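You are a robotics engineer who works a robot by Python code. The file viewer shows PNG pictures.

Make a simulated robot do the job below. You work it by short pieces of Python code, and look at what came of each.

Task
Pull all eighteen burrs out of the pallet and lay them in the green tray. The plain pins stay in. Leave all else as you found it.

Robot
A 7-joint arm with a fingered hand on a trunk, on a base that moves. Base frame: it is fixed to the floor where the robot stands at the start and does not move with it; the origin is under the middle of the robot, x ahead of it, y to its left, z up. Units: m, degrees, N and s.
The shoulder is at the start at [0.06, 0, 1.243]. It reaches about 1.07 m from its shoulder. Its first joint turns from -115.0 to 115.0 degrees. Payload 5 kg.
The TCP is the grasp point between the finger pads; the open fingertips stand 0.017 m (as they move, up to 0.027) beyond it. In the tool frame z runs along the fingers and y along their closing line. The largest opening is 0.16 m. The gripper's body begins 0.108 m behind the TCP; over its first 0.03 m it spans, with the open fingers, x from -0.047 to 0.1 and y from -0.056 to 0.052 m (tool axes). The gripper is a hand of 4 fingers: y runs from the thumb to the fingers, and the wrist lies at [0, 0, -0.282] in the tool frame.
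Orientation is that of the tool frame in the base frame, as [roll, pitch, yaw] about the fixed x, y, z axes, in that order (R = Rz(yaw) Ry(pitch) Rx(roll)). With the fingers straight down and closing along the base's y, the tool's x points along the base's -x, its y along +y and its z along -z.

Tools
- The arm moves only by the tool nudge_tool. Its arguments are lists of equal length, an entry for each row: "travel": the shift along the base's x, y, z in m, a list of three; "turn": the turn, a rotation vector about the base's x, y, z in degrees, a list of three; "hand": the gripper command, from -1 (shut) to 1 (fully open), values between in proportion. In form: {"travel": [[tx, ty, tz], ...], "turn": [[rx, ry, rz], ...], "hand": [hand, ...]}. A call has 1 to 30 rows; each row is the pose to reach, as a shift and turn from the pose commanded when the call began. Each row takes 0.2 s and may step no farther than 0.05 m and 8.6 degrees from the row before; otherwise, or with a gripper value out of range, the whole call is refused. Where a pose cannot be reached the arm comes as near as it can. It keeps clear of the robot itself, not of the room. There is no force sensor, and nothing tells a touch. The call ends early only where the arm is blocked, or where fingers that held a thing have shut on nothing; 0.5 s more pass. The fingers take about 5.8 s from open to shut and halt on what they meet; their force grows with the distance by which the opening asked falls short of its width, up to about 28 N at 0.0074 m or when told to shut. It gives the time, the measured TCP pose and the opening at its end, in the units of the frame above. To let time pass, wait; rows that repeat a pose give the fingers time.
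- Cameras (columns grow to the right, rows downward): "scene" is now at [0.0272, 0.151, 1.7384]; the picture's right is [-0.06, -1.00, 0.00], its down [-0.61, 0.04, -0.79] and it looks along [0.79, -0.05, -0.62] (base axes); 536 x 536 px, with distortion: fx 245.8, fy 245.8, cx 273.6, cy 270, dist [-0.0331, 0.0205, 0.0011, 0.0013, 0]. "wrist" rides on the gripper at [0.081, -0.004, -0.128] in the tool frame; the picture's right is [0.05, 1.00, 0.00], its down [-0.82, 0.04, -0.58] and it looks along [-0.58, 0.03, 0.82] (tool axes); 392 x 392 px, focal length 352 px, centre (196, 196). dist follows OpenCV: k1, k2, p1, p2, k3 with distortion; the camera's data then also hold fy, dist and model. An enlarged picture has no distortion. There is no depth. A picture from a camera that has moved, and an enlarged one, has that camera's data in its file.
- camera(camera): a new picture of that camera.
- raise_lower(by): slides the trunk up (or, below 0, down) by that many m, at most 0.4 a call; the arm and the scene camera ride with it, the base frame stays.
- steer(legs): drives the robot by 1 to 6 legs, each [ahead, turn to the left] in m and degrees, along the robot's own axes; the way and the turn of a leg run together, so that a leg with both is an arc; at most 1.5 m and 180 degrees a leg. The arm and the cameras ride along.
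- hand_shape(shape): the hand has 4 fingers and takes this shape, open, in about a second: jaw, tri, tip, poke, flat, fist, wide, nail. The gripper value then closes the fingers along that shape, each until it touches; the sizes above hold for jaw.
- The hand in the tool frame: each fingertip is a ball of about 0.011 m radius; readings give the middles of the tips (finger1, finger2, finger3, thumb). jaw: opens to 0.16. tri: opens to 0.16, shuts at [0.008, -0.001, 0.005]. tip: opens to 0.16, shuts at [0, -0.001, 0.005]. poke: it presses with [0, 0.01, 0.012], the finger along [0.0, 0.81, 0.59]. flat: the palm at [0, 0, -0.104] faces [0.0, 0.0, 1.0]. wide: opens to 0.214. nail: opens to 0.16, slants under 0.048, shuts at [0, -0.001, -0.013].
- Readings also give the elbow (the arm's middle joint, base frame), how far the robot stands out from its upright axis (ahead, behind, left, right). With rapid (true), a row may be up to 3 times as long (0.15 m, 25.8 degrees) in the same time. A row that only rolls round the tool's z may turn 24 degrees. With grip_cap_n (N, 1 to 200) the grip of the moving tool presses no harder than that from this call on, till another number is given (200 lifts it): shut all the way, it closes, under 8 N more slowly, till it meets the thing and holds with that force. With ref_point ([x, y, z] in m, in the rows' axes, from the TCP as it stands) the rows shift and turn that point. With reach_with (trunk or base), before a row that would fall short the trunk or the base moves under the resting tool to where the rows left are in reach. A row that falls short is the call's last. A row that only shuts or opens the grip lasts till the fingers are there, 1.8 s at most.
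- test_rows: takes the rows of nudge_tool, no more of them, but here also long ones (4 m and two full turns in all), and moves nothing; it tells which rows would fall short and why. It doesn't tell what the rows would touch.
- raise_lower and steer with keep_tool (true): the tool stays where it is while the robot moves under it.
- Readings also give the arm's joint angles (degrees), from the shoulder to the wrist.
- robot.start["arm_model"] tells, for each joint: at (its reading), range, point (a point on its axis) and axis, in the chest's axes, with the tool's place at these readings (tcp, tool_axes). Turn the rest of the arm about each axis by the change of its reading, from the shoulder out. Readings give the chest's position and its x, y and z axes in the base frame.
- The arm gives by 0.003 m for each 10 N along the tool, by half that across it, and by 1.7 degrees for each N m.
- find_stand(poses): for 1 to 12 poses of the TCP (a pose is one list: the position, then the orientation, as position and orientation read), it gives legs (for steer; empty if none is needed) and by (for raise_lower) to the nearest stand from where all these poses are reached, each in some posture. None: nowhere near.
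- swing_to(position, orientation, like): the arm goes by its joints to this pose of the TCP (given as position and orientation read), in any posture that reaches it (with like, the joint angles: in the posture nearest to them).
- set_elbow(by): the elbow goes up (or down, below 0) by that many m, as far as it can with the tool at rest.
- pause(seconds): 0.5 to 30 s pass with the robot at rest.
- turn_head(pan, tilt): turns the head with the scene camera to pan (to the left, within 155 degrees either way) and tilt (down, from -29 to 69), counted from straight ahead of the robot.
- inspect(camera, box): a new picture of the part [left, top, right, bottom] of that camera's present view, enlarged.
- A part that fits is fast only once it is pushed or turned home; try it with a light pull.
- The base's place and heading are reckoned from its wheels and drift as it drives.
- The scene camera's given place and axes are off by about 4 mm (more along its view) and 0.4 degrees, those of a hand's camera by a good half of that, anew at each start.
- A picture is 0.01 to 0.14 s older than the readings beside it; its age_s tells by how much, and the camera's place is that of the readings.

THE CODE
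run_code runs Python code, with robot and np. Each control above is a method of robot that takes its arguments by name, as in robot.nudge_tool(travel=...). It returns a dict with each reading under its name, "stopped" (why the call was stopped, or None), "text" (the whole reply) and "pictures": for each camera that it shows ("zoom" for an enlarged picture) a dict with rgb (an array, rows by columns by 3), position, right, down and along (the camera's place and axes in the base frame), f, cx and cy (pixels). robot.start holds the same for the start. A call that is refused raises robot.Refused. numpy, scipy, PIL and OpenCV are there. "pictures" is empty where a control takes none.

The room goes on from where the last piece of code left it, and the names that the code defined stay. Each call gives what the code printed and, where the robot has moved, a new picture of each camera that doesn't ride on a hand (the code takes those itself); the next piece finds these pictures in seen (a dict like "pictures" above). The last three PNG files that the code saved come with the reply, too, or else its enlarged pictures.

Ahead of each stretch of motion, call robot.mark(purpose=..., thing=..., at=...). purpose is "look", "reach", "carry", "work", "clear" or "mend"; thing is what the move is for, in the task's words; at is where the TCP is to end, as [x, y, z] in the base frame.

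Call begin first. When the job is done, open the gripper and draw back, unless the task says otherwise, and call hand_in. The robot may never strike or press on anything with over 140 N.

Request:
begin()

```text
The code runs in /workdir/runs/start0.
t: 0.0
position: [0.3018, -0.2486, 1.1059]
orientation: [180.0, -0.1, 180.0]
finger_gap: 0.1602
shape: jaw
fingertips: [[0.0298, 0.0893, 0.0069], [0.0, 0.0903, 0.0071], [-0.0297, 0.0905, 0.007], [0.0001, -0.0918, 0.0041]]
joint angles: [13.3, -1.0, -32.4, 134.5, -15.0, 54.1, -149.4]
elbow: [0.0814, -0.0274, 1.6298]
trunk travel left (down, up): [-0.852, 0.138]
robot x, y, heading: [-0.0001, -0.0022, 0.1]
stands out: [0.367, 0.302, 0.345, 0.356]
chest position: [0.0002, 0.0003, 1.2437]
chest axes: [[1.0, 0.0, 0.0], [0.0, 1.0, 0.0], [0.0, 0.0, 1.0]]
head pan, tilt: [-3.6, 38.0]
at 0 s; pictures: scene
```

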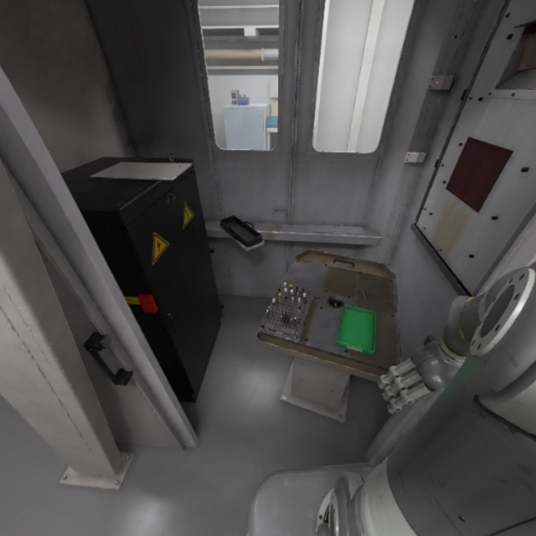

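```python
print(robot.start.keys())
print(robot.start['arm_model'])
r=robot.inspect(camera='scene',box=[245,240,405,400])
r2=robot.inspect(camera='scene',box=[252,275,322,345])
print(r2['text'])
print({k:v for k,v in r2['pictures']['zoom'].items() if k!='rgb'}, r2['pictures']['zoom']['rgb'].shape)
w=robot.camera(camera='wrist')
from PIL import Image
Image.fromarray(r['pictures']['zoom']['rgb']).save('a.png')
Image.fromarray(r2['pictures']['zoom']['rgb']).save('b.png')
Image.fromarray(w['pictures']['wrist']['rgb']).save('c.png')
```

```text
dict_keys(['stopped', 'text', 't', 'position', 'orientation', 'finger_gap', 'shape', 'fingertips', 'joint angles', 'elbow', 'trunk travel left (down, up)', 'robot x, y, heading', 'stands out', 'chest position', 'chest axes', 'head pan, tilt', 'pictures', 'arm_model'])
{'at': [13.27, -0.97, -32.35, 134.45, -15.04, 54.08, -149.44], 'range': [[-112.0, 112.0], [-18.0, 155.0], [-147.0, 147.0], [2.0, 147.0], [-164.0, 164.0], [-164.0, 164.0], [-172.0, 172.0]], 'point': [[0.06, 0.0, -0.0999], [0.06, 0.0, 0.0001], [0.0581, 0.0004, 0.1161], [0.0813, -0.0268, 0.3875], [0.1644, -0.111, 0.3293], [0.3009, -0.2481, 0.1448], [0.3009, -0.2481, 0.0748]], 'axis': [[0.0, 0.0, -1.0], [0.2295, 0.9733, 0.0], [-0.0165, 0.0039, 0.9999], [0.7146, 0.6994, 0.0091], [0.5107, -0.5129, -0.69], [0.7456, 0.4402, -0.5002], [0.0, -0.0001, -1.0]], 'slides': [False, False, False, False, False, False, False], 'tcp': [0.3009, -0.2481, -0.1369], 'tool_axes': [[-1.0, 0.0001, 0.0], [0.0001, 1.0, -0.0001], [0.0, -0.0001, -1.0]]}
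7.64 times; it has an f, cx and cy of its own
{'position': array([0.0272, 0.151 , 1.7384]), 'right': array([-0.0633, -0.998 ,  0.    ]), 'down': array([-0.6145,  0.039 , -0.7879]), 'along': array([ 0.7864, -0.0499, -0.6157]), 'f': 1877.9, 'cx': 165.6, 'cy': -38.2, 'age_s': 0.078} (536, 536, 3)
at 0 s; pictures: a.png, b.png, c.png
```

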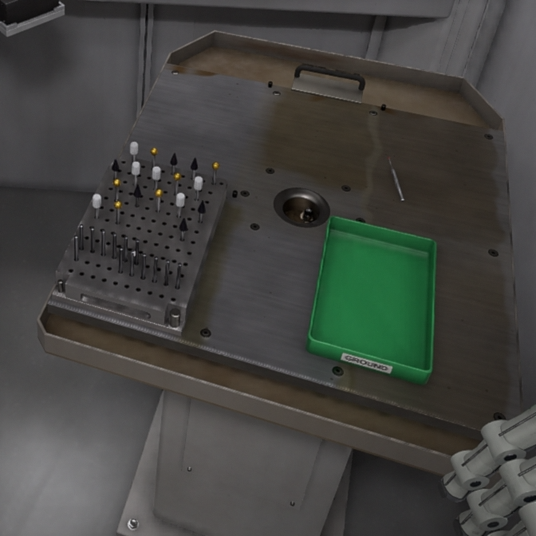

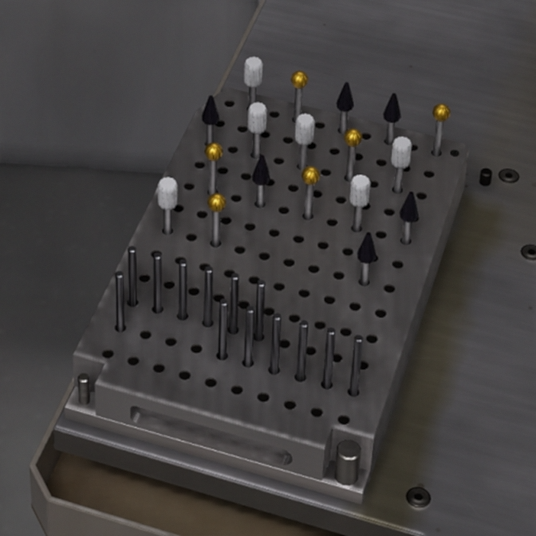

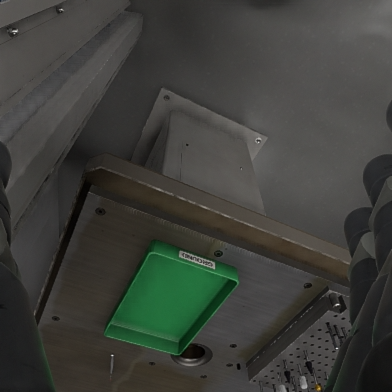

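```python
import cv2, pickle
def cam(p): return {k:v for k,v in p.items() if k!='rgb'}
def zoom(c,box):
    return robot.inspect(camera=c,box=[float(b) for b in box])['pictures']['zoom']
def save(p,name,s=1):
    im=p['rgb'] if isinstance(p,dict) else p
    if s!=1: im=cv2.resize(im,None,fx=s,fy=s,interpolation=cv2.INTER_CUBIC)
    Image.fromarray(im).save(name)
def ray(p,u,v):
    d=np.array(p['right'])*(u-p['cx'])/p['f']+np.array(p['down'])*(v-p['cy'])/p.get('fy',p['f'])+np.array(p['along'])
    return np.array(p['position']),d/np.linalg.norm(d)
def proj(p,X):
    d=np.array(X)-np.array(p['position'])
    z=d@np.array(p['along'])
    return np.stack([p['cx']+p['f']*(d@np.array(p['right']))/z,p['cy']+p.get('fy',p['f'])*(d@np.array(p['down']))/z],-1)
def tri(rays):
    A=np.zeros((3,3));b=np.zeros(3)
    for o,d in rays:
        M=np.eye(3)-np.outer(d,d);A+=M;b+=M@o
    X=np.linalg.solve(A,b)
    return X,[float(np.linalg.norm(np.cross(X-o,d))) for o,d in rays]
def onz(p,u,v,z):
    o,d=ray(p,u,v);return o+d*(z-o[2])/d[2]
S0=r['pictures']['zoom'];S1=r2['pictures']['zoom']
W0=zoom('wrist',[200,260,332,392])
W1=zoom('wrist',[80,220,252,392])
print(cam(W0),cam(W1),cam(S0),W0['rgb'].shape)
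save(W0,'a.png',2);save(W1,'b.png',2);save(S0,'c.png',2)
```

```text
{'position': array([ 0.2192, -0.2516,  1.2338]), 'right': array([-0.0521,  0.9987, -0.0012]), 'down': array([0.8151, 0.0432, 0.5777]), 'along': array([ 0.577 ,  0.0291, -0.8162]), 'f': 1045.3, 'cx': -11.9, 'cy': -190.1, 'age_s': 0.09} {'position': array([ 0.2192, -0.2516,  1.2338]), 'right': array([-0.0521,  0.9987, -0.0012]), 'down': array([0.8151, 0.0432, 0.5777]), 'along': array([ 0.577 ,  0.0291, -0.8162]), 'f': 802.2, 'cx': 264.4, 'cy': -54.7, 'age_s': 0.09} {'position': array([0.0272, 0.151 , 1.7384]), 'right': array([-0.0633, -0.998 ,  0.    ]), 'down': array([-0.6145,  0.039 , -0.7879]), 'along': array([ 0.7864, -0.0499, -0.6157]), 'f': 816.1, 'cx': 95.9, 'cy': 100.5, 'age_s': 0.078} (392, 392, 3)
at 0 s; pictures: a.png, b.png, c.png
```

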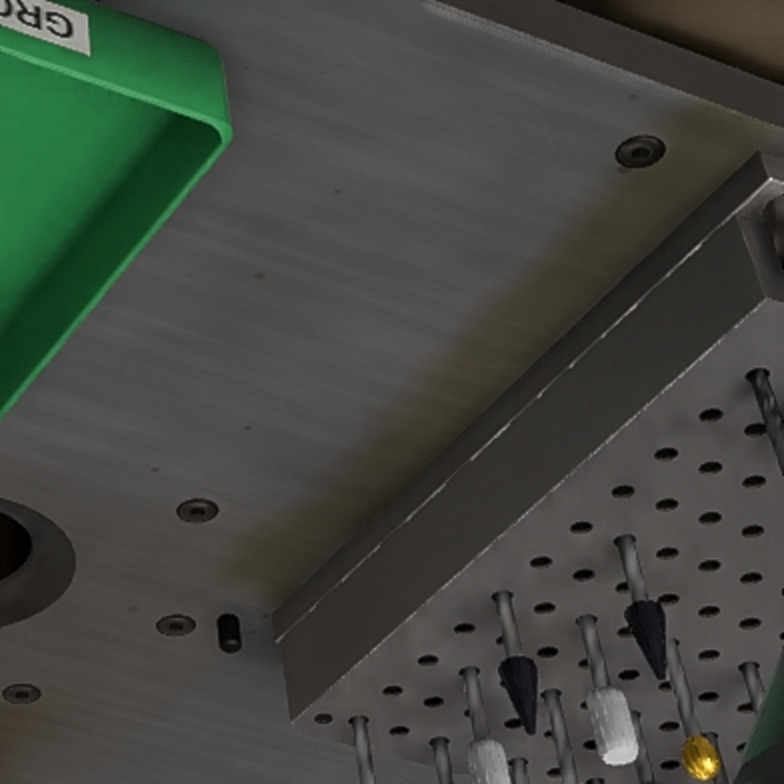

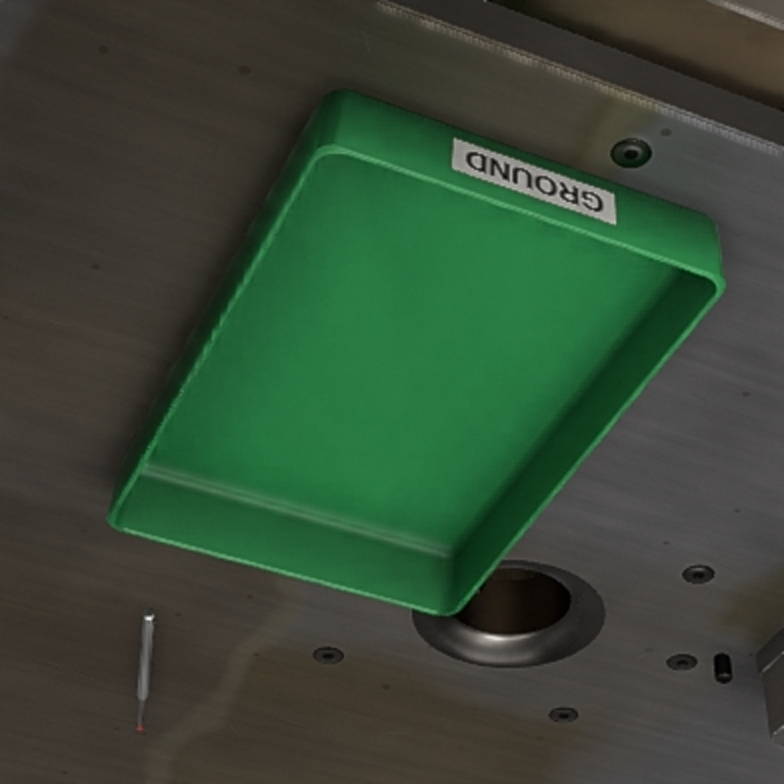

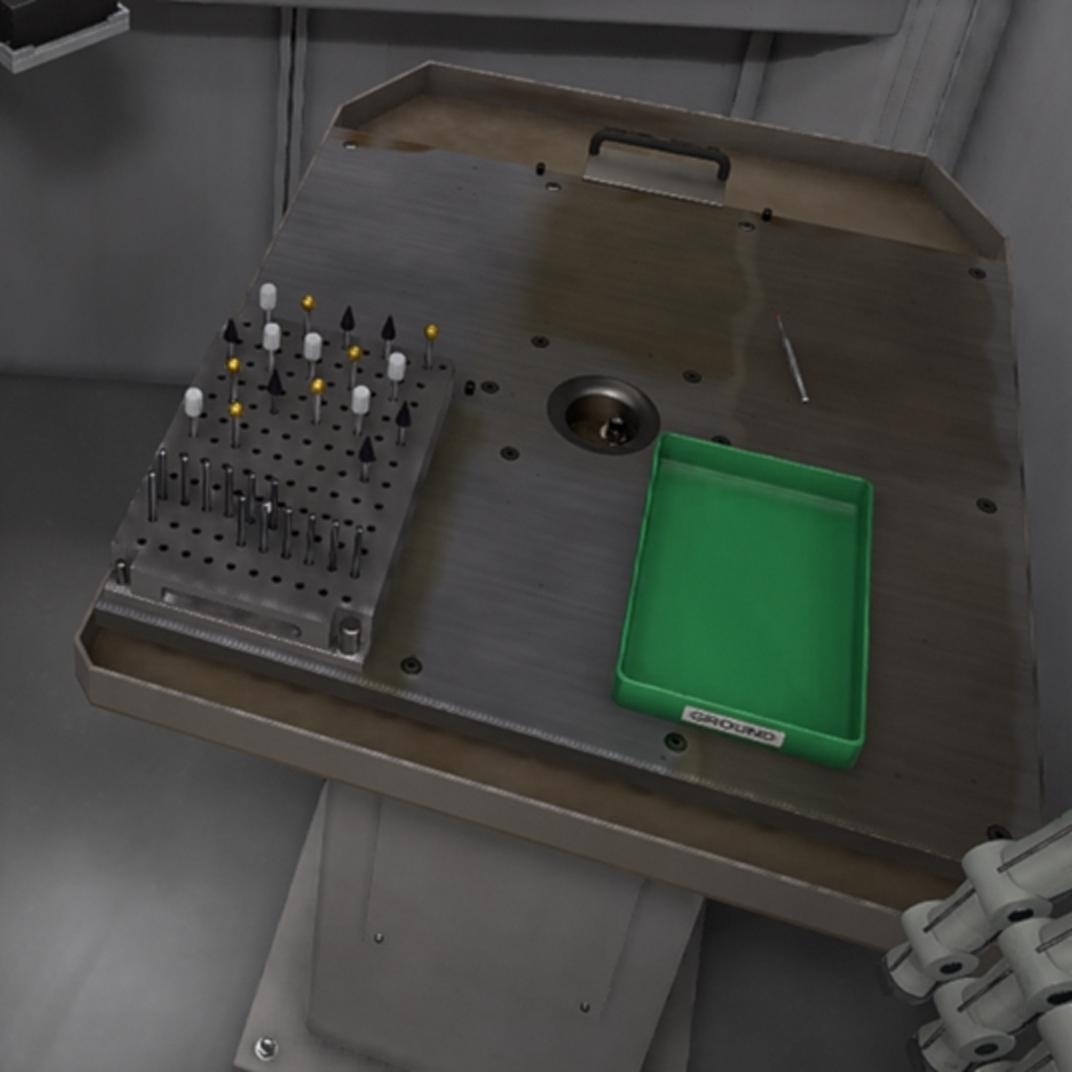

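```python
def h(u,v,s=2): return ((u+0.5)/s-0.5,(v+0.5)/s-0.5)
pairs={'screwA':((W0,640,152),(S0,411,665)),'screwB':((W0,197,510),(S0,510,453)),'screwC':((W0,176,625),(S0,490,387)),'screwD':((W0,21,693),(S0,540,342)),
'screwE':((W1,631,153),(S0,676,741)),'screwF':((W1,328,655),(S0,692,376)),
'trayNL':((W1,722,285),(S0,619,672)),'trayNR':((W1,322,148),(S0,862,745)),'trayFL':((W1,455,615),(S0,660,434)),'trayFR':((W1,109,523),(S0,872,481)),
'blk1tip':((W0,663,678),(S0,369,437)),'blk2tip':((W0,531,734),(S0,406,401)),'blk1base':((W0,625,540),(S0,365,480)),'blk2base':((W0,502,596),(S0,401,443)),'gold':((W0,700,757),(S0,318,386)),'hole':((W0,323,718),(S0,444,367))}
for k,(a,b) in pairs.items():
    X,e=tri([ray(a[0],*h(a[1],a[2])),ray(b[0],*h(b[1],b[2]))]);print(k,X.round(4),np.round(e,4))
S2=zoom('scene',[266,277,316,327]);save(S2,'a.png',2)
save(S1,'b.png',2)
```

```text
screwA [ 0.6812 -0.0362  0.8298] [0.0008 0.0008]
screwB [ 0.8649 -0.1432  0.8313] [0.0015 0.0015]
screwC [ 0.935  -0.1427  0.8322] [0.0017 0.0017]
screwD [ 0.9842 -0.1945  0.832 ] [0.0021 0.0021]
screwE [ 0.6147 -0.1954  0.8284] [0.0011 0.0011]
screwF [ 0.9374 -0.3061  0.8321] [0.0022 0.0022]
trayNL [ 0.6471 -0.1624  0.8583] [0.0009 0.0009]
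trayNR [ 0.5864 -0.2983  0.8588] [0.0025 0.0025]
trayFL [ 0.8484 -0.2485  0.8628] [0.0023 0.0023]
trayFR [ 0.7926 -0.3861  0.8625] [0.0016 0.0016]
blk1tip [ 0.8079 -0.0215  0.9154] [0.001 0.001]
blk2tip [ 0.8412 -0.0531  0.9154] [0.0012 0.0012]
blk1base [ 0.8076 -0.0216  0.8726] [0.0013 0.0013]
blk2base [ 0.8415 -0.0529  0.8723] [0.0012 0.0012]
gold [0.8669 0.0063 0.9083] [0.0008 0.0008]
hole [ 0.9171 -0.0986  0.8733] [0.0013 0.0013]
at 0 s; pictures: a.png, b.png
```

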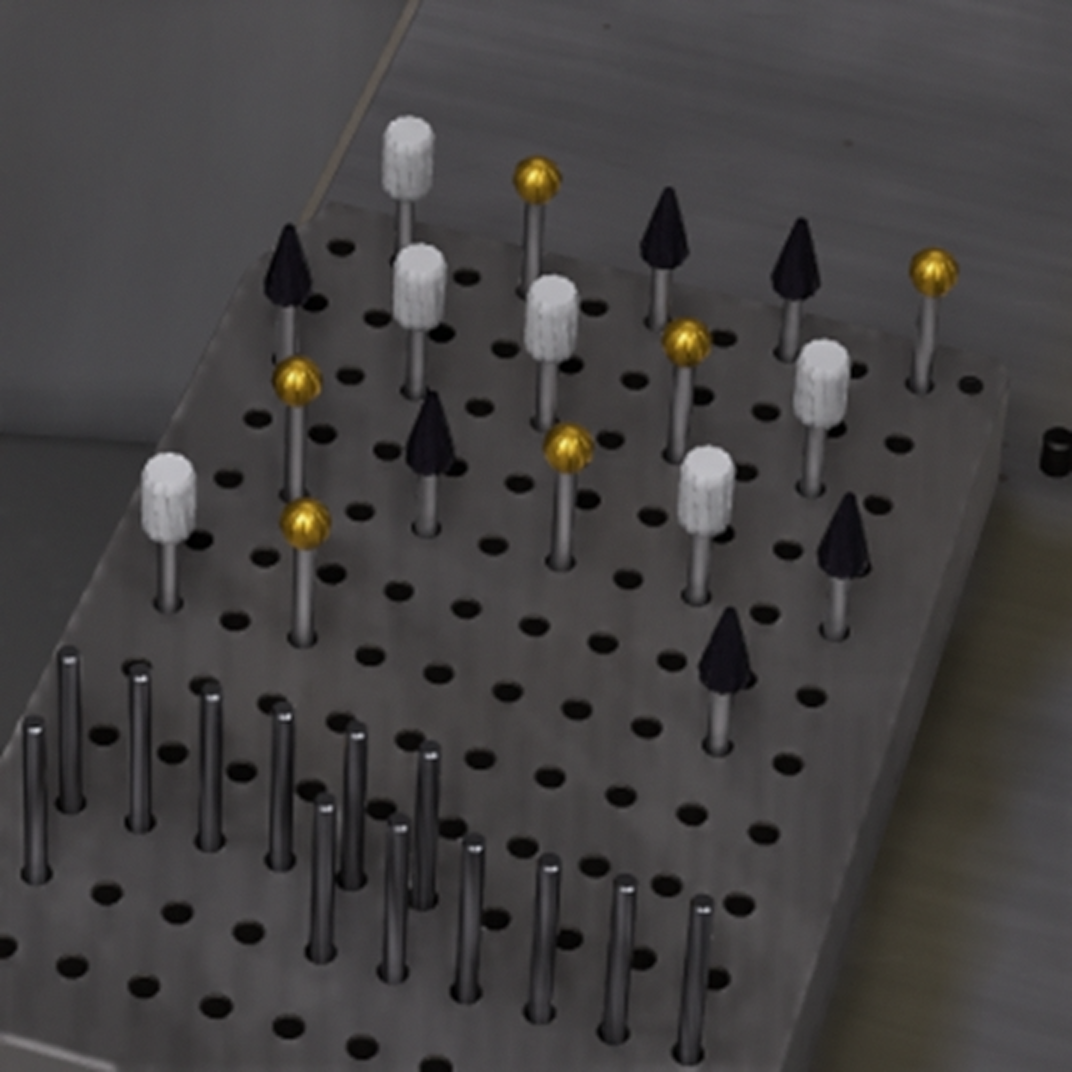

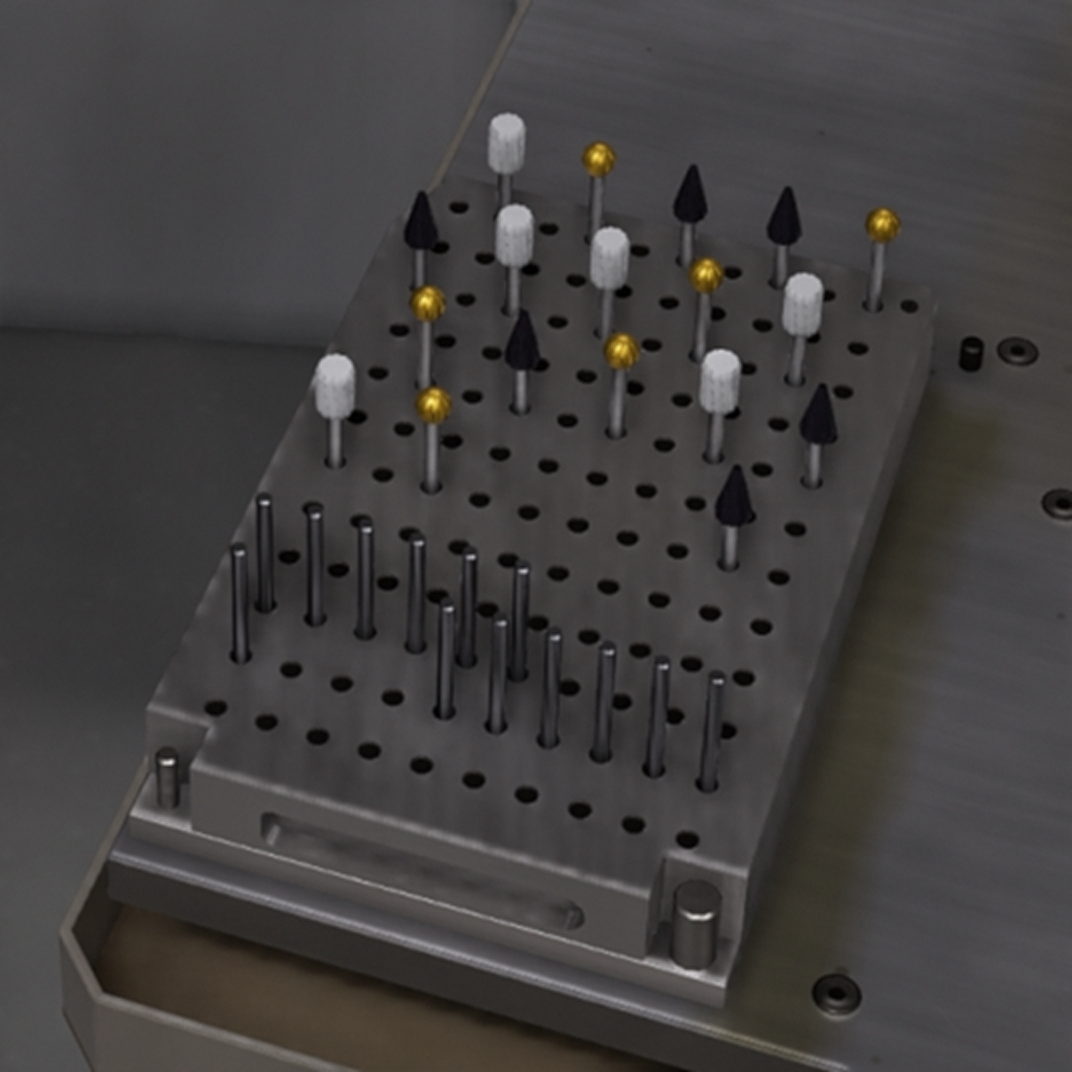

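```python
ZP=0.8725
# name: (base px, top px) in S2 x2
B={'W1':((403,262),(408,125)),'G1':((531,291),(538,180)),'K1':((658,322),(669,188)),'K2':((789,353),(802,219)),'G2':((920,385),(934,272)),
'K3':((286,359),(289,226)),'W2':((414,391),(420,253)),'W3':((544,423),(552,286)),'G3':((677,455),(687,342)),'W4':((811,488),(824,350)),
'G4':((293,494),(297,381)),'K4':((426,528),(433,391)),'G5':((560,563),(568,448)),'W5':((696,596),(708,457)),'K5':((835,632),(850,494)),
'W6':((168,604),(168,464)),'G6':((302,638),(306,523)),'K6':((717,746),(731,609))}
P0={}
for k,(b,t) in B.items():
    X=onz(S2,*h(*b),ZP);P0[k]=X
    o,d=ray(S2,*h(*t)); s=((X-o)[:2]@d[:2])/(d[:2]@d[:2]); T=o+s*d
    print(k,X.round(4),T.round(4))
pins=[(266,606),(316,620),(365,633),(415,647),(466,661),(517,675),(240,657),(445,712),(496,727),(549,742),(601,755),(654,770),(707,785)]
PN=np.array([onz(S1,*h(*p),ZP) for p in pins]);print(PN.round(4))
o,d=ray(S1,*h(717,679));X=PN[-1];s=((X-o)[:2]@d[:2])/(d[:2]@d[:2]);print(o+s*d)
for p in [(215,708),(687,840),(458,207),(909,306),(858,348),(843,392),(795,529),(743,678)]: print(p,onz(S1,*h(*p),ZP).round(4))
dist=np.linalg.norm(P0['W5']+[0,0,.035]-S2['position']); along=(P0['W5']+[0,0,.035]-S2['position'])@S2['along']
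print('mm per px',along/S2['f']/2*1000)
```

```text
W1 [0.9674 0.0331 0.8725] [0.9674 0.0331 0.9166]
G1 [0.9552 0.0032 0.8725] [0.9552 0.0031 0.9083]
K1 [ 0.9424 -0.0259  0.8725] [ 0.9424 -0.026   0.9155]
K2 [ 0.9297 -0.0556  0.8725] [ 0.9298 -0.0555  0.9154]
G2 [ 0.9169 -0.0848  0.8725] [ 0.9169 -0.0849  0.9087]
K3 [0.9353 0.0643 0.8725] [0.9353 0.0642 0.9151]
W2 [0.9224 0.0349 0.8725] [0.9224 0.0348 0.9165]
W3 [0.9098 0.0056 0.8725] [0.9098 0.0057 0.9161]
G3 [ 0.8972 -0.0241  0.8725] [ 0.8972 -0.0242  0.9086]
W4 [ 0.8845 -0.0536  0.8725] [ 0.8846 -0.0532  0.9163]
G4 [0.8902 0.0663 0.8725] [0.8901 0.066  0.9085]
K4 [0.8773 0.0367 0.8725] [0.8773 0.0365 0.9159]
G5 [0.8643 0.0074 0.8725] [0.8643 0.0073 0.909 ]
W5 [ 0.8521 -0.0221  0.8725] [ 0.8521 -0.022   0.9164]
K5 [ 0.839  -0.0517  0.8725] [ 0.8391 -0.0515  0.916 ]
W6 [0.8571 0.0974 0.8725] [0.8571 0.0974 0.9167]
G6 [0.8448 0.0681 0.8725] [0.8448 0.0678 0.9089]
K6 [ 0.8068 -0.0202  0.8725] [ 0.8067 -0.0204  0.9156]
[[ 0.7986  0.1221  0.8725]
 [ 0.7921  0.1072  0.8725]
 [ 0.786   0.0928  0.8725]
 [ 0.7795  0.0782  0.8725]
 [ 0.7731  0.0634  0.8725]
 [ 0.7668  0.0487  0.8725]
 [ 0.779   0.1308  0.8725]
 [ 0.7541  0.0714  0.8725]
 [ 0.7475  0.0569  0.8725]
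 [ 0.7409  0.042   0.8725]
 [ 0.7352  0.0273  0.8725]
 [ 0.7287  0.0126  0.8725]
 [ 0.7223 -0.002   0.8725]]
[ 0.72229387 -0.00196009  0.91869822]
(215, 708) [0.7599 0.1391 0.8725]
(687, 840) [0.7031 0.0065 0.8725]
(458, 207) [0.9738 0.0477 0.8725]
(909, 306) [ 0.916  -0.0971  0.8725]
(858, 348) [ 0.8975 -0.0768  0.8725]
(843, 392) [ 0.8778 -0.0684  0.8725]
(795, 529) [ 0.8197 -0.0434  0.8725]
(743, 678) [ 0.7614 -0.0184  0.8725]
mm per px 0.2223492574325922
at 0 s; pictures: none, as the robot has not moved
```

```python
F0=zoom('scene',[120,236,420,536]);save(F0,'a.png',2)
F1=zoom('scene',[286,150,536,400]);save(F1,'b.png',2)
WF=robot.camera(camera='wrist')['pictures']['wrist'];save(WF,'c.png',2)
from scipy.spatial.transform import Rotation as Rot
Pm=np.array(list(P0.values()))
uu=(P0['G2']-P0['W1'])+(P0['W4']-P0['K3'])+(P0['K5']-P0['G4'])+(P0['K6']-P0['W6']);uu/=np.linalg.norm(uu);vv=np.cross([0,0,1],uu)
print(uu,vv,np.degrees(np.arctan2(vv[1],vv[0])))
def Rtool(tilt,v=None):
    # tool y = v ; tilt>0: fingers point toward +u (right)
    v=vv if v is None else v
    u=np.cross(v,[0,0,1]);t=np.radians(tilt)
    z=np.array([0,0,-1.])*np.cos(t)+u*np.sin(t)
    return np.stack([np.cross(v,z),v,z],1)
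def rpy(R): return Rot.from_matrix(R).as_euler('xyz',degrees=True)
poses=[[*(P0[k]+[0,0,dz]),*rpy(Rtool(-25))] for k in ['W1','G2','W6','K6'] for dz in (0.035,0.12)]+[[0.79,-0.3,0.865,*rpy(Rtool(35))],[0.65,-0.24,0.865,*rpy(Rtool(35))]]
print(robot.find_stand(poses=[[float(x) for x in p] for p in poses])['text'])
```

```text
[-3.95220634e-01 -9.18586224e-01  4.32756690e-16] [ 0.91858622 -0.39522063  0.        ] -23.279735157348455
legs: [[0.0, -18.4], [0.2372, 0.0], [0.0, 18.4]]
by: 0.0
at 0 s; pictures: scene, a.png, b.png, c.png
```

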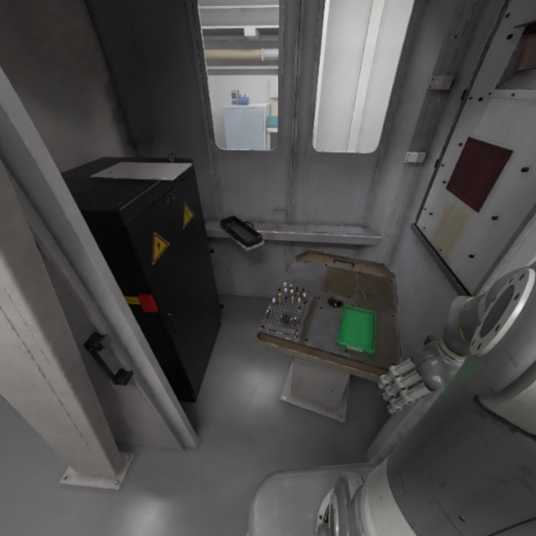

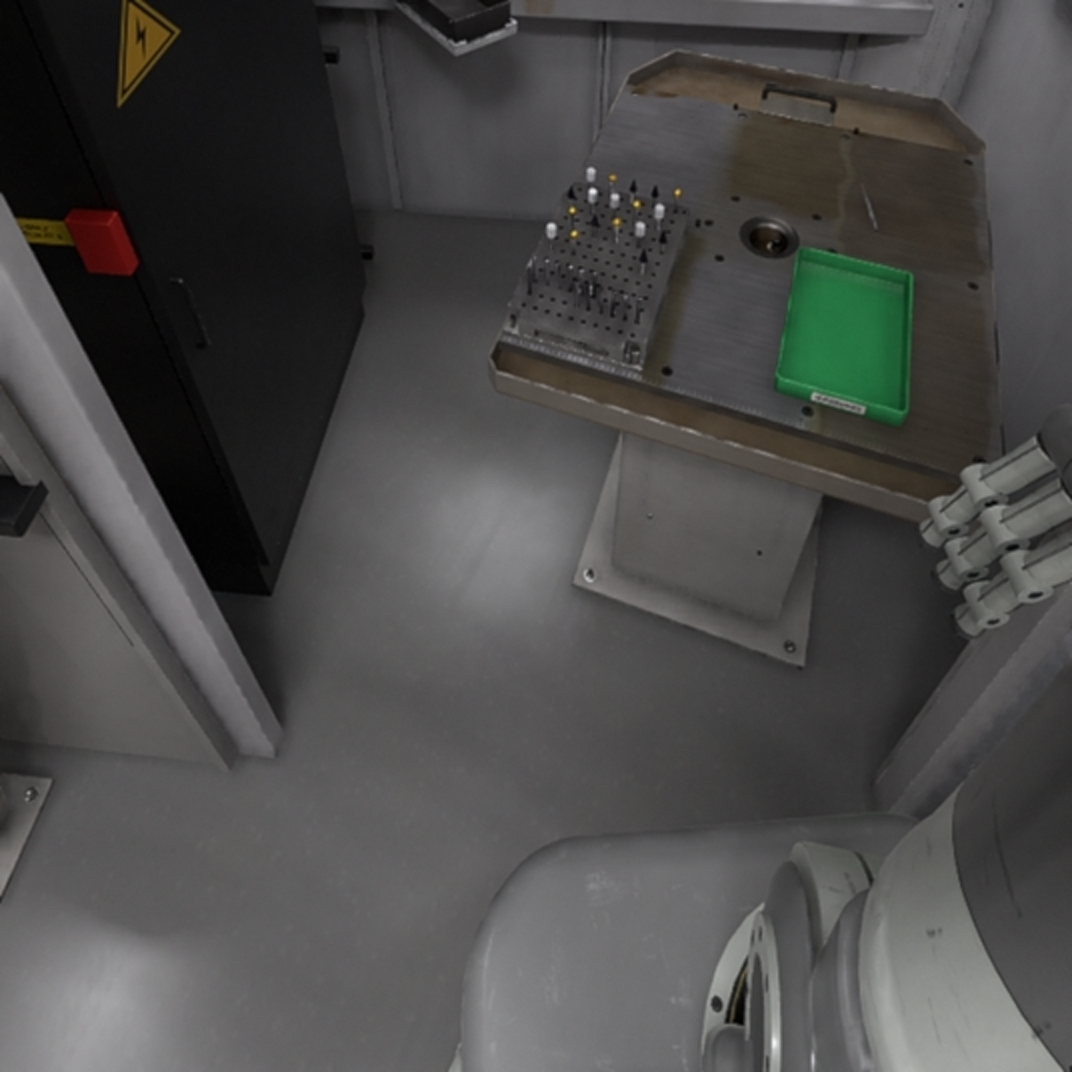

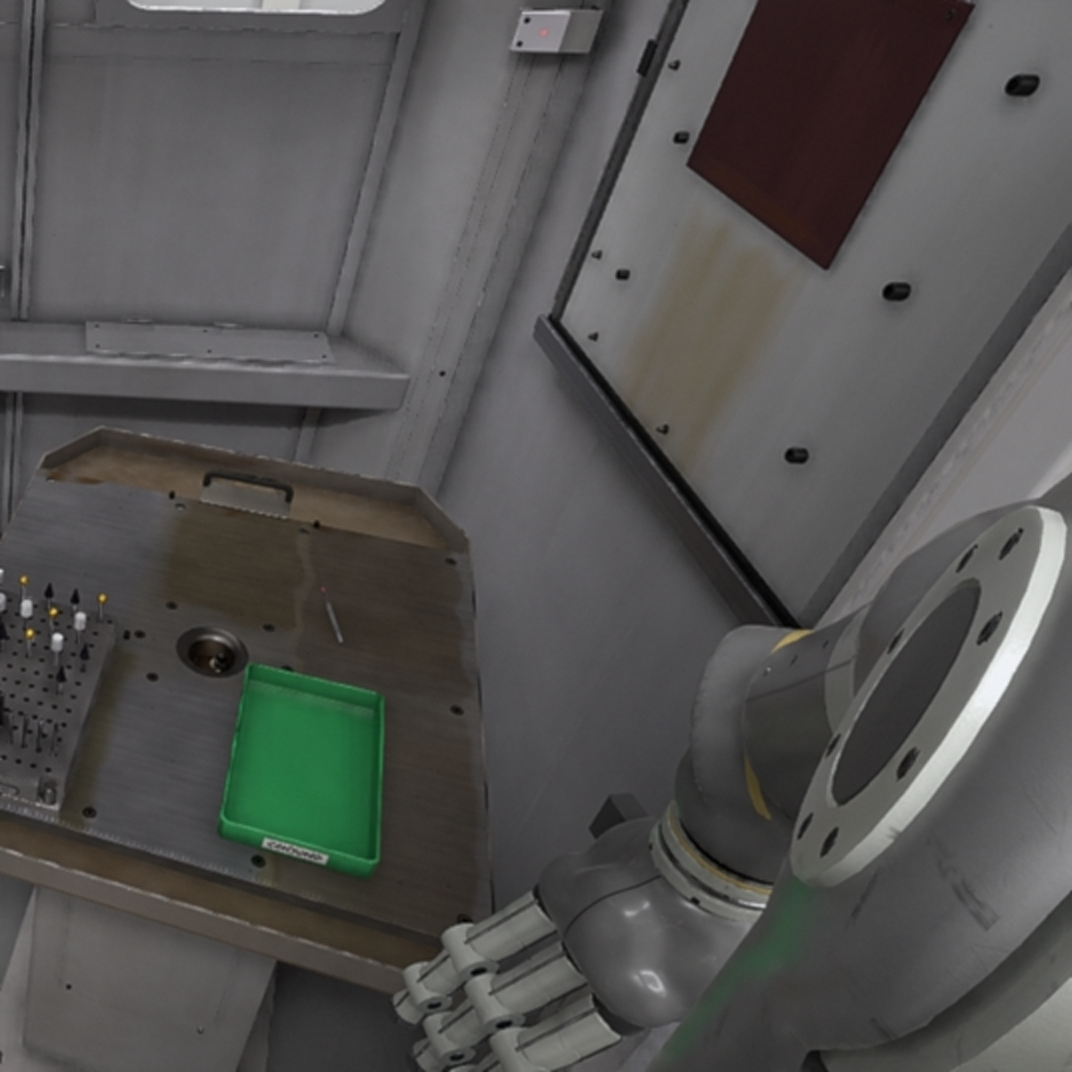

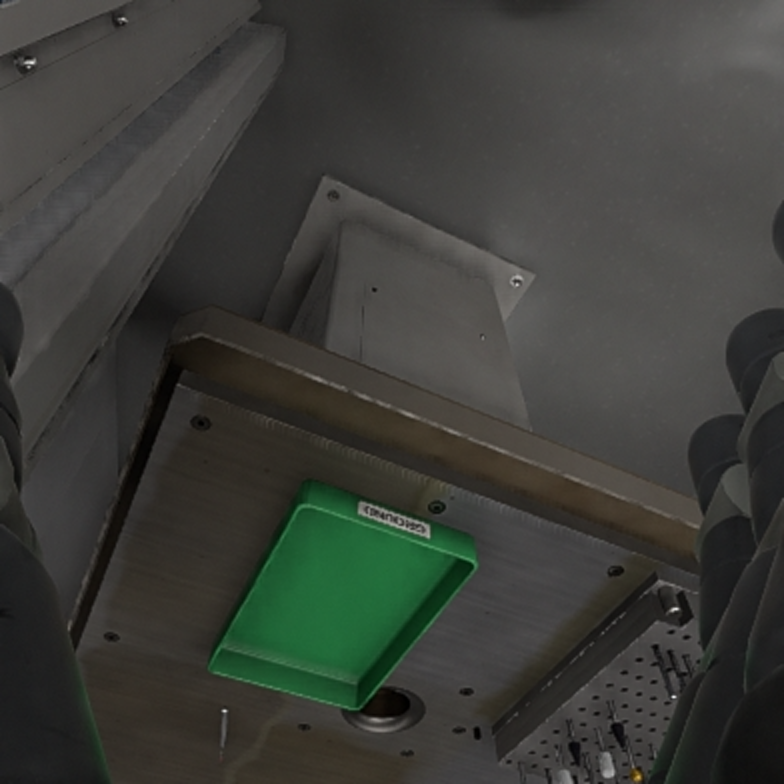

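```python
for n,p in {'Lpost':(275,757),'Lpost2':(283,730),'Ldoor':(230,770),'cab':(272,595),'cab2':(364,316),'pedL':(574,584),'pedR':(804,667),'Rpost':(874,782),'Rpost2':(880,812)}.items(): print(n,onz(F0,*h(*p),0).round(3))
for n,p in {'Rpost':(286,28),'Rpost2':(283,63),'Rdoor':(260,6),'pedR':(325,175),'pedL':(536,275)}.items(): print(n,onz(WF,*h(*p),0).round(3))
for n,p in {'edgeR':(205,335),'edgeR2':(172,348),'edgeL':(695,535)}.items(): print(n,onz(WF,*h(*p),0.82).round(3))
for n,p in {'edgeL':(497,373),'edgeR':(925,497)}.items(): print(n,onz(F0,*h(*p),0.82).round(3))
for z in (0.2,0.3,0.4):
  print(z,[onz(F0,*h(*p),z).round(3)[:2] for p in [(570,838),(880,812),(490,905),(463,1000),(447,1068)]])
```

```text
Lpost [0.551 0.583 0.   ]
Lpost2 [0.59  0.577 0.   ]
Ldoor [0.538 0.654 0.   ]
cab [ 0.817  0.637 -0.   ]
cab2 [1.49  0.533 0.   ]
pedL [ 0.8    0.057 -0.   ]
pedR [ 0.629 -0.345  0.   ]
Rpost [ 0.453 -0.411  0.   ]
Rpost2 [ 0.414 -0.406  0.   ]
Rpost [ 0.399 -0.411  0.   ]
Rpost2 [ 0.45  -0.418  0.   ]
Rdoor [ 0.371 -0.45   0.   ]
pedR [ 0.629 -0.351  0.   ]
pedL [0.801 0.053 0.   ]
edgeR [ 0.471 -0.367  0.82 ]
edgeR2 [ 0.482 -0.391  0.82 ]
edgeL [0.645 0.025 0.82 ]
edgeL [0.698 0.176 0.82 ]
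edgeR [ 0.504 -0.295  0.82 ]
0.2 [array([0.368, 0.103]), array([ 0.369, -0.342]), array([0.304, 0.215]), array([0.216, 0.25 ]), array([0.159, 0.268])]
0.3 [array([0.346, 0.106]), array([ 0.347, -0.31 ]), array([0.286, 0.211]), array([0.204, 0.243]), array([0.15, 0.26])]
0.4 [array([0.324, 0.109]), array([ 0.325, -0.278]), array([0.268, 0.207]), array([0.191, 0.237]), array([0.142, 0.253])]
at 0 s; pictures: none, as the robot has not moved
```

```python
robot.mark(purpose='reach',thing='burr',at=[0.917,-0.085,0.908])
st=robot.hand_shape(shape='tip');print(st['text'])
a=zoom('scene',[350,310,480,440]);save(a,'a.png',2)
w=robot.camera(camera='wrist')['pictures']['wrist'];save(w,'b.png',2)
```

```text
t: 0.9
position: [0.3018, -0.2486, 1.1059]
orientation: [180.0, -0.1, 180.0]
finger_gap: 0.1602
shape: tip
fingertips: [[0.0299, 0.1236, -0.0141], [0.0, 0.0903, 0.0071], [-0.0299, 0.1243, -0.0146], [0.0004, -0.0935, 0.0044]]
joint angles: [13.3, -1.0, -32.4, 134.4, -15.0, 54.1, -149.5]
elbow: [0.0814, -0.0274, 1.6298]
trunk travel left (down, up): [-0.852, 0.138]
robot x, y, heading: [-0.0001, -0.0022, 0.1]
stands out: [0.367, 0.302, 0.345, 0.357]
chest position: [0.0002, 0.0003, 1.2437]
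chest axes: [[1.0, 0.0, 0.0], [0.0, 1.0, 0.0], [0.0, 0.0, 1.0]]
head pan, tilt: [-3.6, 38.0]
at 1 s; pictures: scene, a.png, b.png
```

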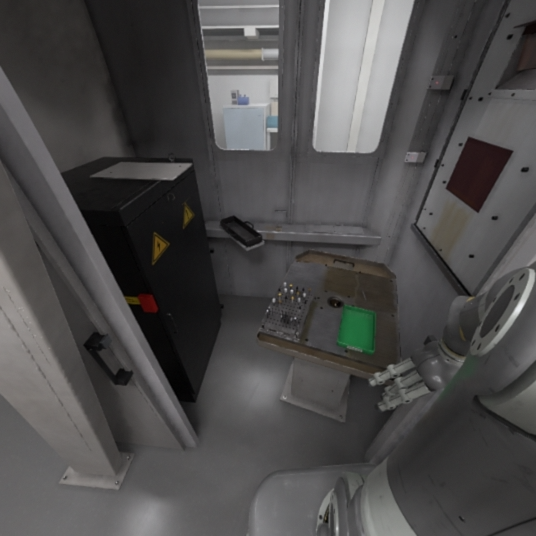

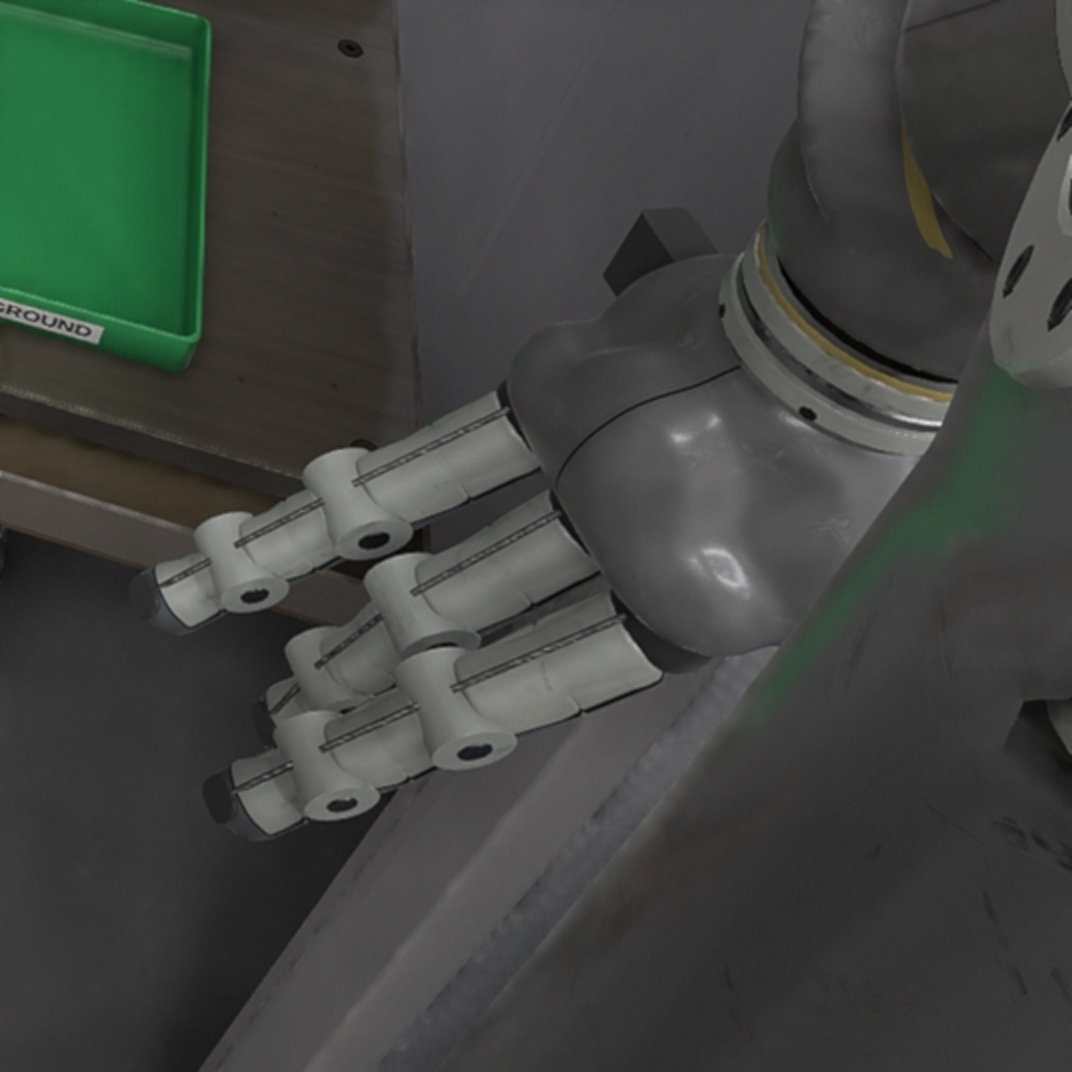

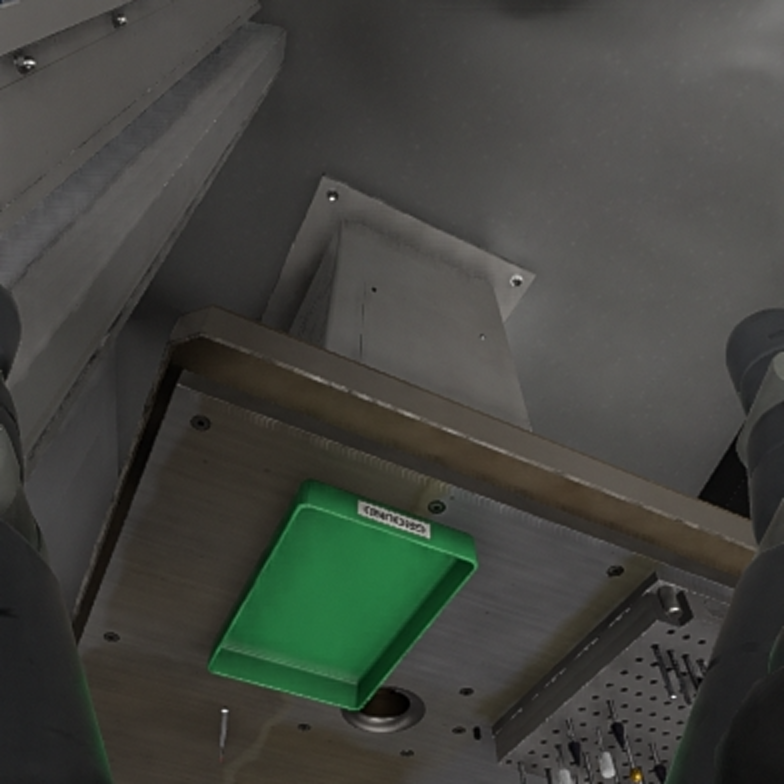

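```python
class C: pass
def sync(st):
    C.p=np.array(st['position'],float);C.R=Rot.from_euler('xyz',st['orientation'],degrees=True).as_matrix()
sync(st);C.R=Rot.from_euler('xyz',[180,0,180],degrees=True).as_matrix();C.g=0.16
def hv(g): return float(np.clip(g/0.08-1,-1,1))
def rows(path):
    return dict(travel=[[float(x) for x in p-C.p] for p,R,g in path],turn=[[float(x) for x in Rot.from_matrix(R@C.R.T).as_rotvec(degrees=True)] for p,R,g in path],hand=[hv(g) for p,R,g in path])
def slerp(R0,R1,s): return Rot.from_rotvec(Rot.from_matrix(R1@R0.T).as_rotvec()*s).as_matrix()@R0
def ease(n,k=0.6):
    t=np.arange(1,n+1)/n; return (1-k)*t+k*(3*t*t-2*t**3)
def line(p1,R1,g,n,p0=None,R0=None,k=0.6):
    p0=C.p if p0 is None else p0;R0=C.R if R0 is None else R0
    return [(p0+(np.array(p1)-p0)*s,slerp(R0,R1,s),g) for s in ease(n,k)]
def go(path,**kw):
    r=robot.nudge_tool(**rows(path),**kw)
    C.st=r
    if r['stopped']: print('STOPPED',r['text']);sync(r);C.g=path[-1][2]
    else: C.p,C.R,C.g=np.array(path[-1][0]),path[-1][1],path[-1][2]
    return r
path=line([0.65,-0.075,1.05],Rtool(-25),0.026,24)
print(robot.test_rows(**rows(path))['text'])
AM=robot.start['arm_model']
def fk(q):
    R=np.eye(3);t=np.zeros(3);pts=[]
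    for i in range(7):
        a=np.array(AM['axis'][i]);p=np.array(AM['point'][i]);pts.append(R@p+t)
        Ri=Rot.from_rotvec(a/np.linalg.norm(a)*np.radians(q[i]-AM['at'][i])).as_matrix()
        t=R@(p-Ri@p)+t;R=R@Ri
    return R@np.array(AM['tcp'])+t,R@np.array(AM['tool_axes']).T,pts
# reach check for the work poses, as seen from a stand 0.25 ahead
off=np.array([0.25,0,0])
pp=[path[-1]]+[(P0[k]+[0,0,.033]-off,Rtool(-25),0.026) for k in ['G2','W1','W6']]+[(np.array([0.82,-0.28,0.86])-off,Rtool(35),0.026),(np.array([0.65,-0.21,0.86])-off,Rtool(35),0.026)]
print(robot.test_rows(**rows(pp))['text'])
```

```text
every row is in reach
fingertips at the last pose, as now bent (base frame): [[0.771, -0.104, 1.076], [0.733, -0.107, 1.044], [0.75, -0.154, 1.05], [0.564, -0.036, 1.047]]
every row is in reach
fingertips at the last pose, as now bent (base frame): [[0.526, -0.229, 0.854], [0.48, -0.249, 0.854], [0.507, -0.274, 0.889], [0.313, -0.175, 0.857]]
at 1 s; pictures: scene
```

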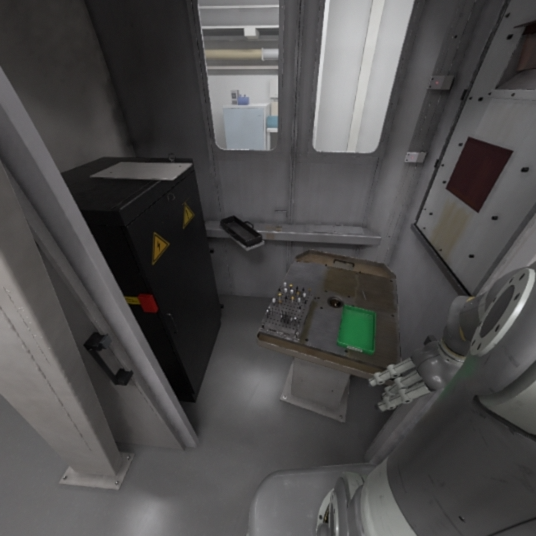

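```python
robot.mark(purpose='reach',thing='burr',at=[0.91,-0.08,1.03])
path=line([0.71,-0.08,1.03],Rtool(-25),0.026,24)
st=go(path);print(st['text'])
w=robot.camera(camera='wrist')['pictures']['wrist'];save(w,'b.png',2);WA=w
a=zoom('scene',[230,200,430,400]);save(a,'a.png',2)
```

```text
t: 6.1
position: [0.7106, -0.0796, 1.0299]
orientation: [180.0, -24.9, 66.8]
finger_gap: 0.026
shape: tip
fingertips: [[0.0307, 0.1241, -0.015], [-0.0003, 0.0231, 0.006], [-0.0299, 0.1243, -0.0146], [-0.0001, -0.0257, 0.0035]]
joint angles: [-2.9, 47.8, -30.8, 84.0, 33.5, 75.4, -47.0]
elbow: [0.3716, -0.0032, 1.4768]
joints allow a turn about the tool's z of: [270.0, -180.0]
trunk travel left (down, up): [-0.852, 0.138]
robot x, y, heading: [-0.0001, -0.0022, 0.1]
stands out: [0.85, 0.302, 0.345, 0.345]
chest position: [0.0006, 0.0004, 1.2442]
chest axes: [[1.0, 0.0, -0.0003], [0.0, 1.0, -0.0001], [0.0003, 0.0001, 1.0]]
head pan, tilt: [-3.6, 38.0]
at 6 s; pictures: scene, b.png, a.png
```

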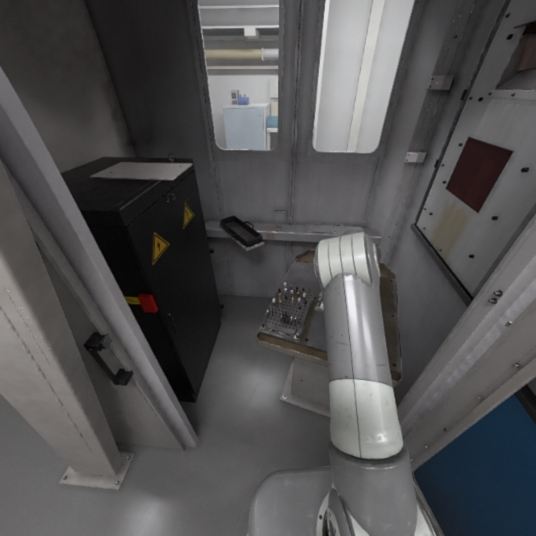

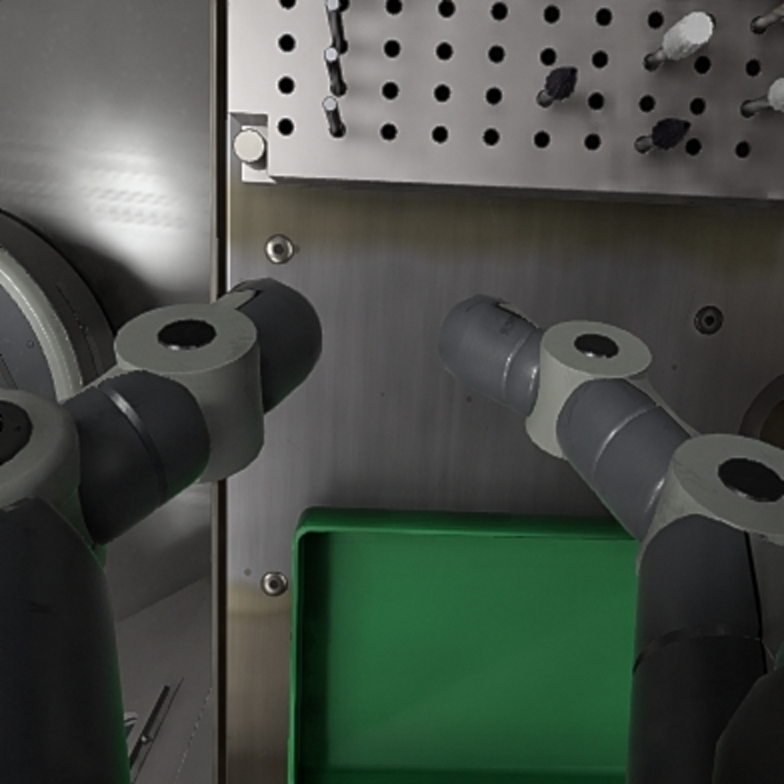

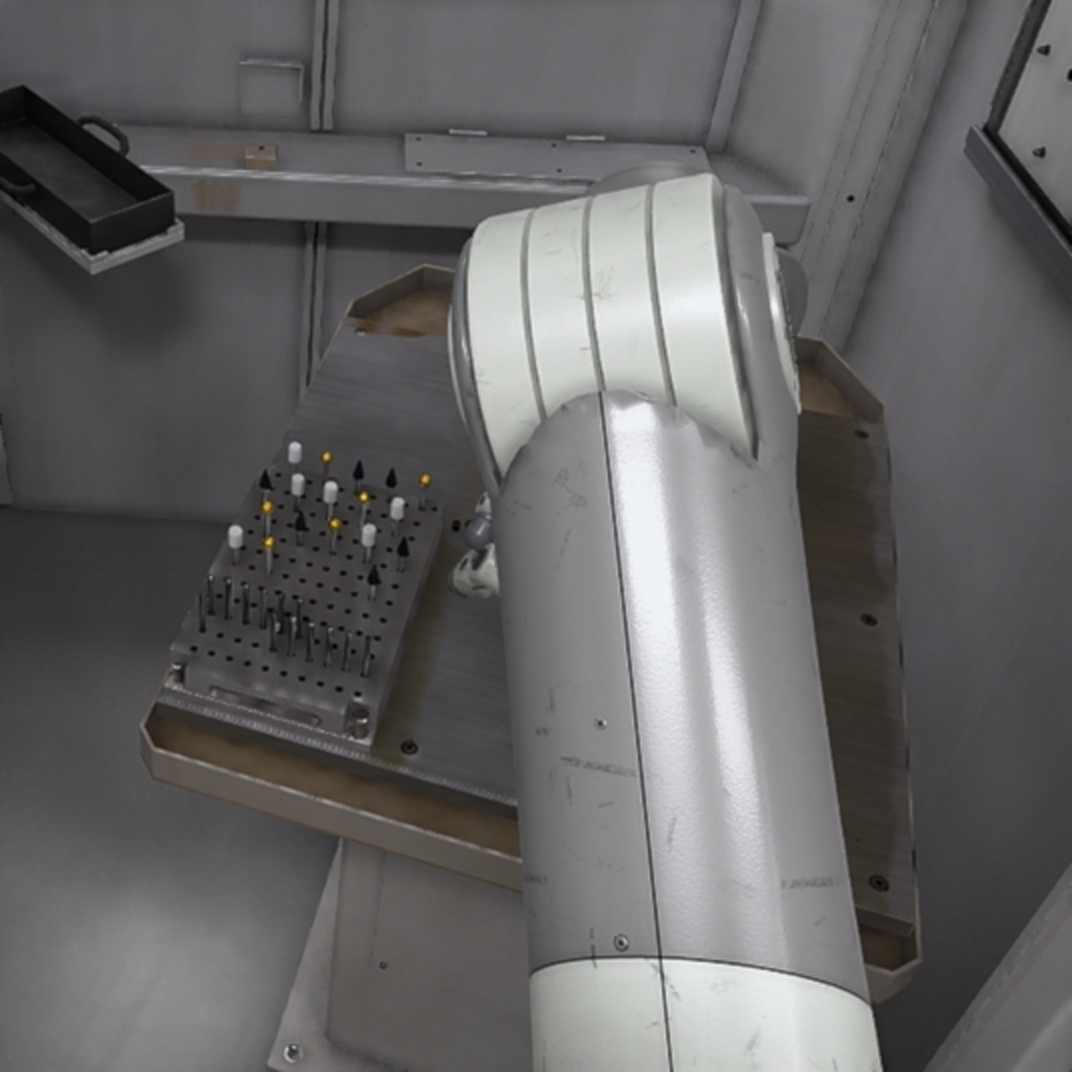

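```python
WA1=zoom('wrist',[110,0,392,282]);WA2=zoom('wrist',[120,100,290,270]);stA=st
robot.mark(purpose='reach',thing='burr',at=[0.91,-0.08,1.03])
st=robot.steer(legs=[[0.2,0]]);print(st['text']);sync(st)
WB=robot.camera(camera='wrist')['pictures']['wrist'];save(WB,'b.png',2)
WB1=zoom('wrist',[0,0,280,280]);save(WB1,'c.png',3)
SB=zoom('scene',[230,270,430,470]);save(SB,'a.png',2);print(cam(WB))
```

```text
t: 8.1
position: [0.9032, -0.0777, 1.0309]
orientation: [179.9, -25.0, 67.0]
finger_gap: 0.026
shape: tip
fingertips: [[0.0307, 0.1241, -0.015], [-0.0003, 0.0231, 0.006], [-0.0299, 0.1243, -0.0146], [-0.0001, -0.0257, 0.0035]]
joint angles: [-2.8, 47.8, -30.7, 84.0, 33.6, 75.3, -47.2]
elbow: [0.5649, -0.0062, 1.4794]
trunk travel left (down, up): [-0.853, 0.137]
robot x, y, heading: [0.1955, 0.0011, -0.1]
stands out: [0.85, 0.302, 0.345, 0.345]
chest position: [0.1934, 0.0006, 1.2437]
chest axes: [[1.0, 0.0016, 0.0003], [-0.0016, 1.0, 0.0], [-0.0003, 0.0, 1.0]]
head pan, tilt: [-3.6, 38.0]
{'position': array([ 0.9064, -0.0589,  1.1809]), 'right': array([ 0.9368, -0.3489,  0.025 ]), 'down': array([-0.3476, -0.9203,  0.1793]), 'along': array([-0.0395, -0.1767, -0.9834]), 'f': 352.0, 'cx': 196.0, 'cy': 196.0, 'age_s': 0.07}
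at 8 s; pictures: scene, b.png, c.png, a.png
```

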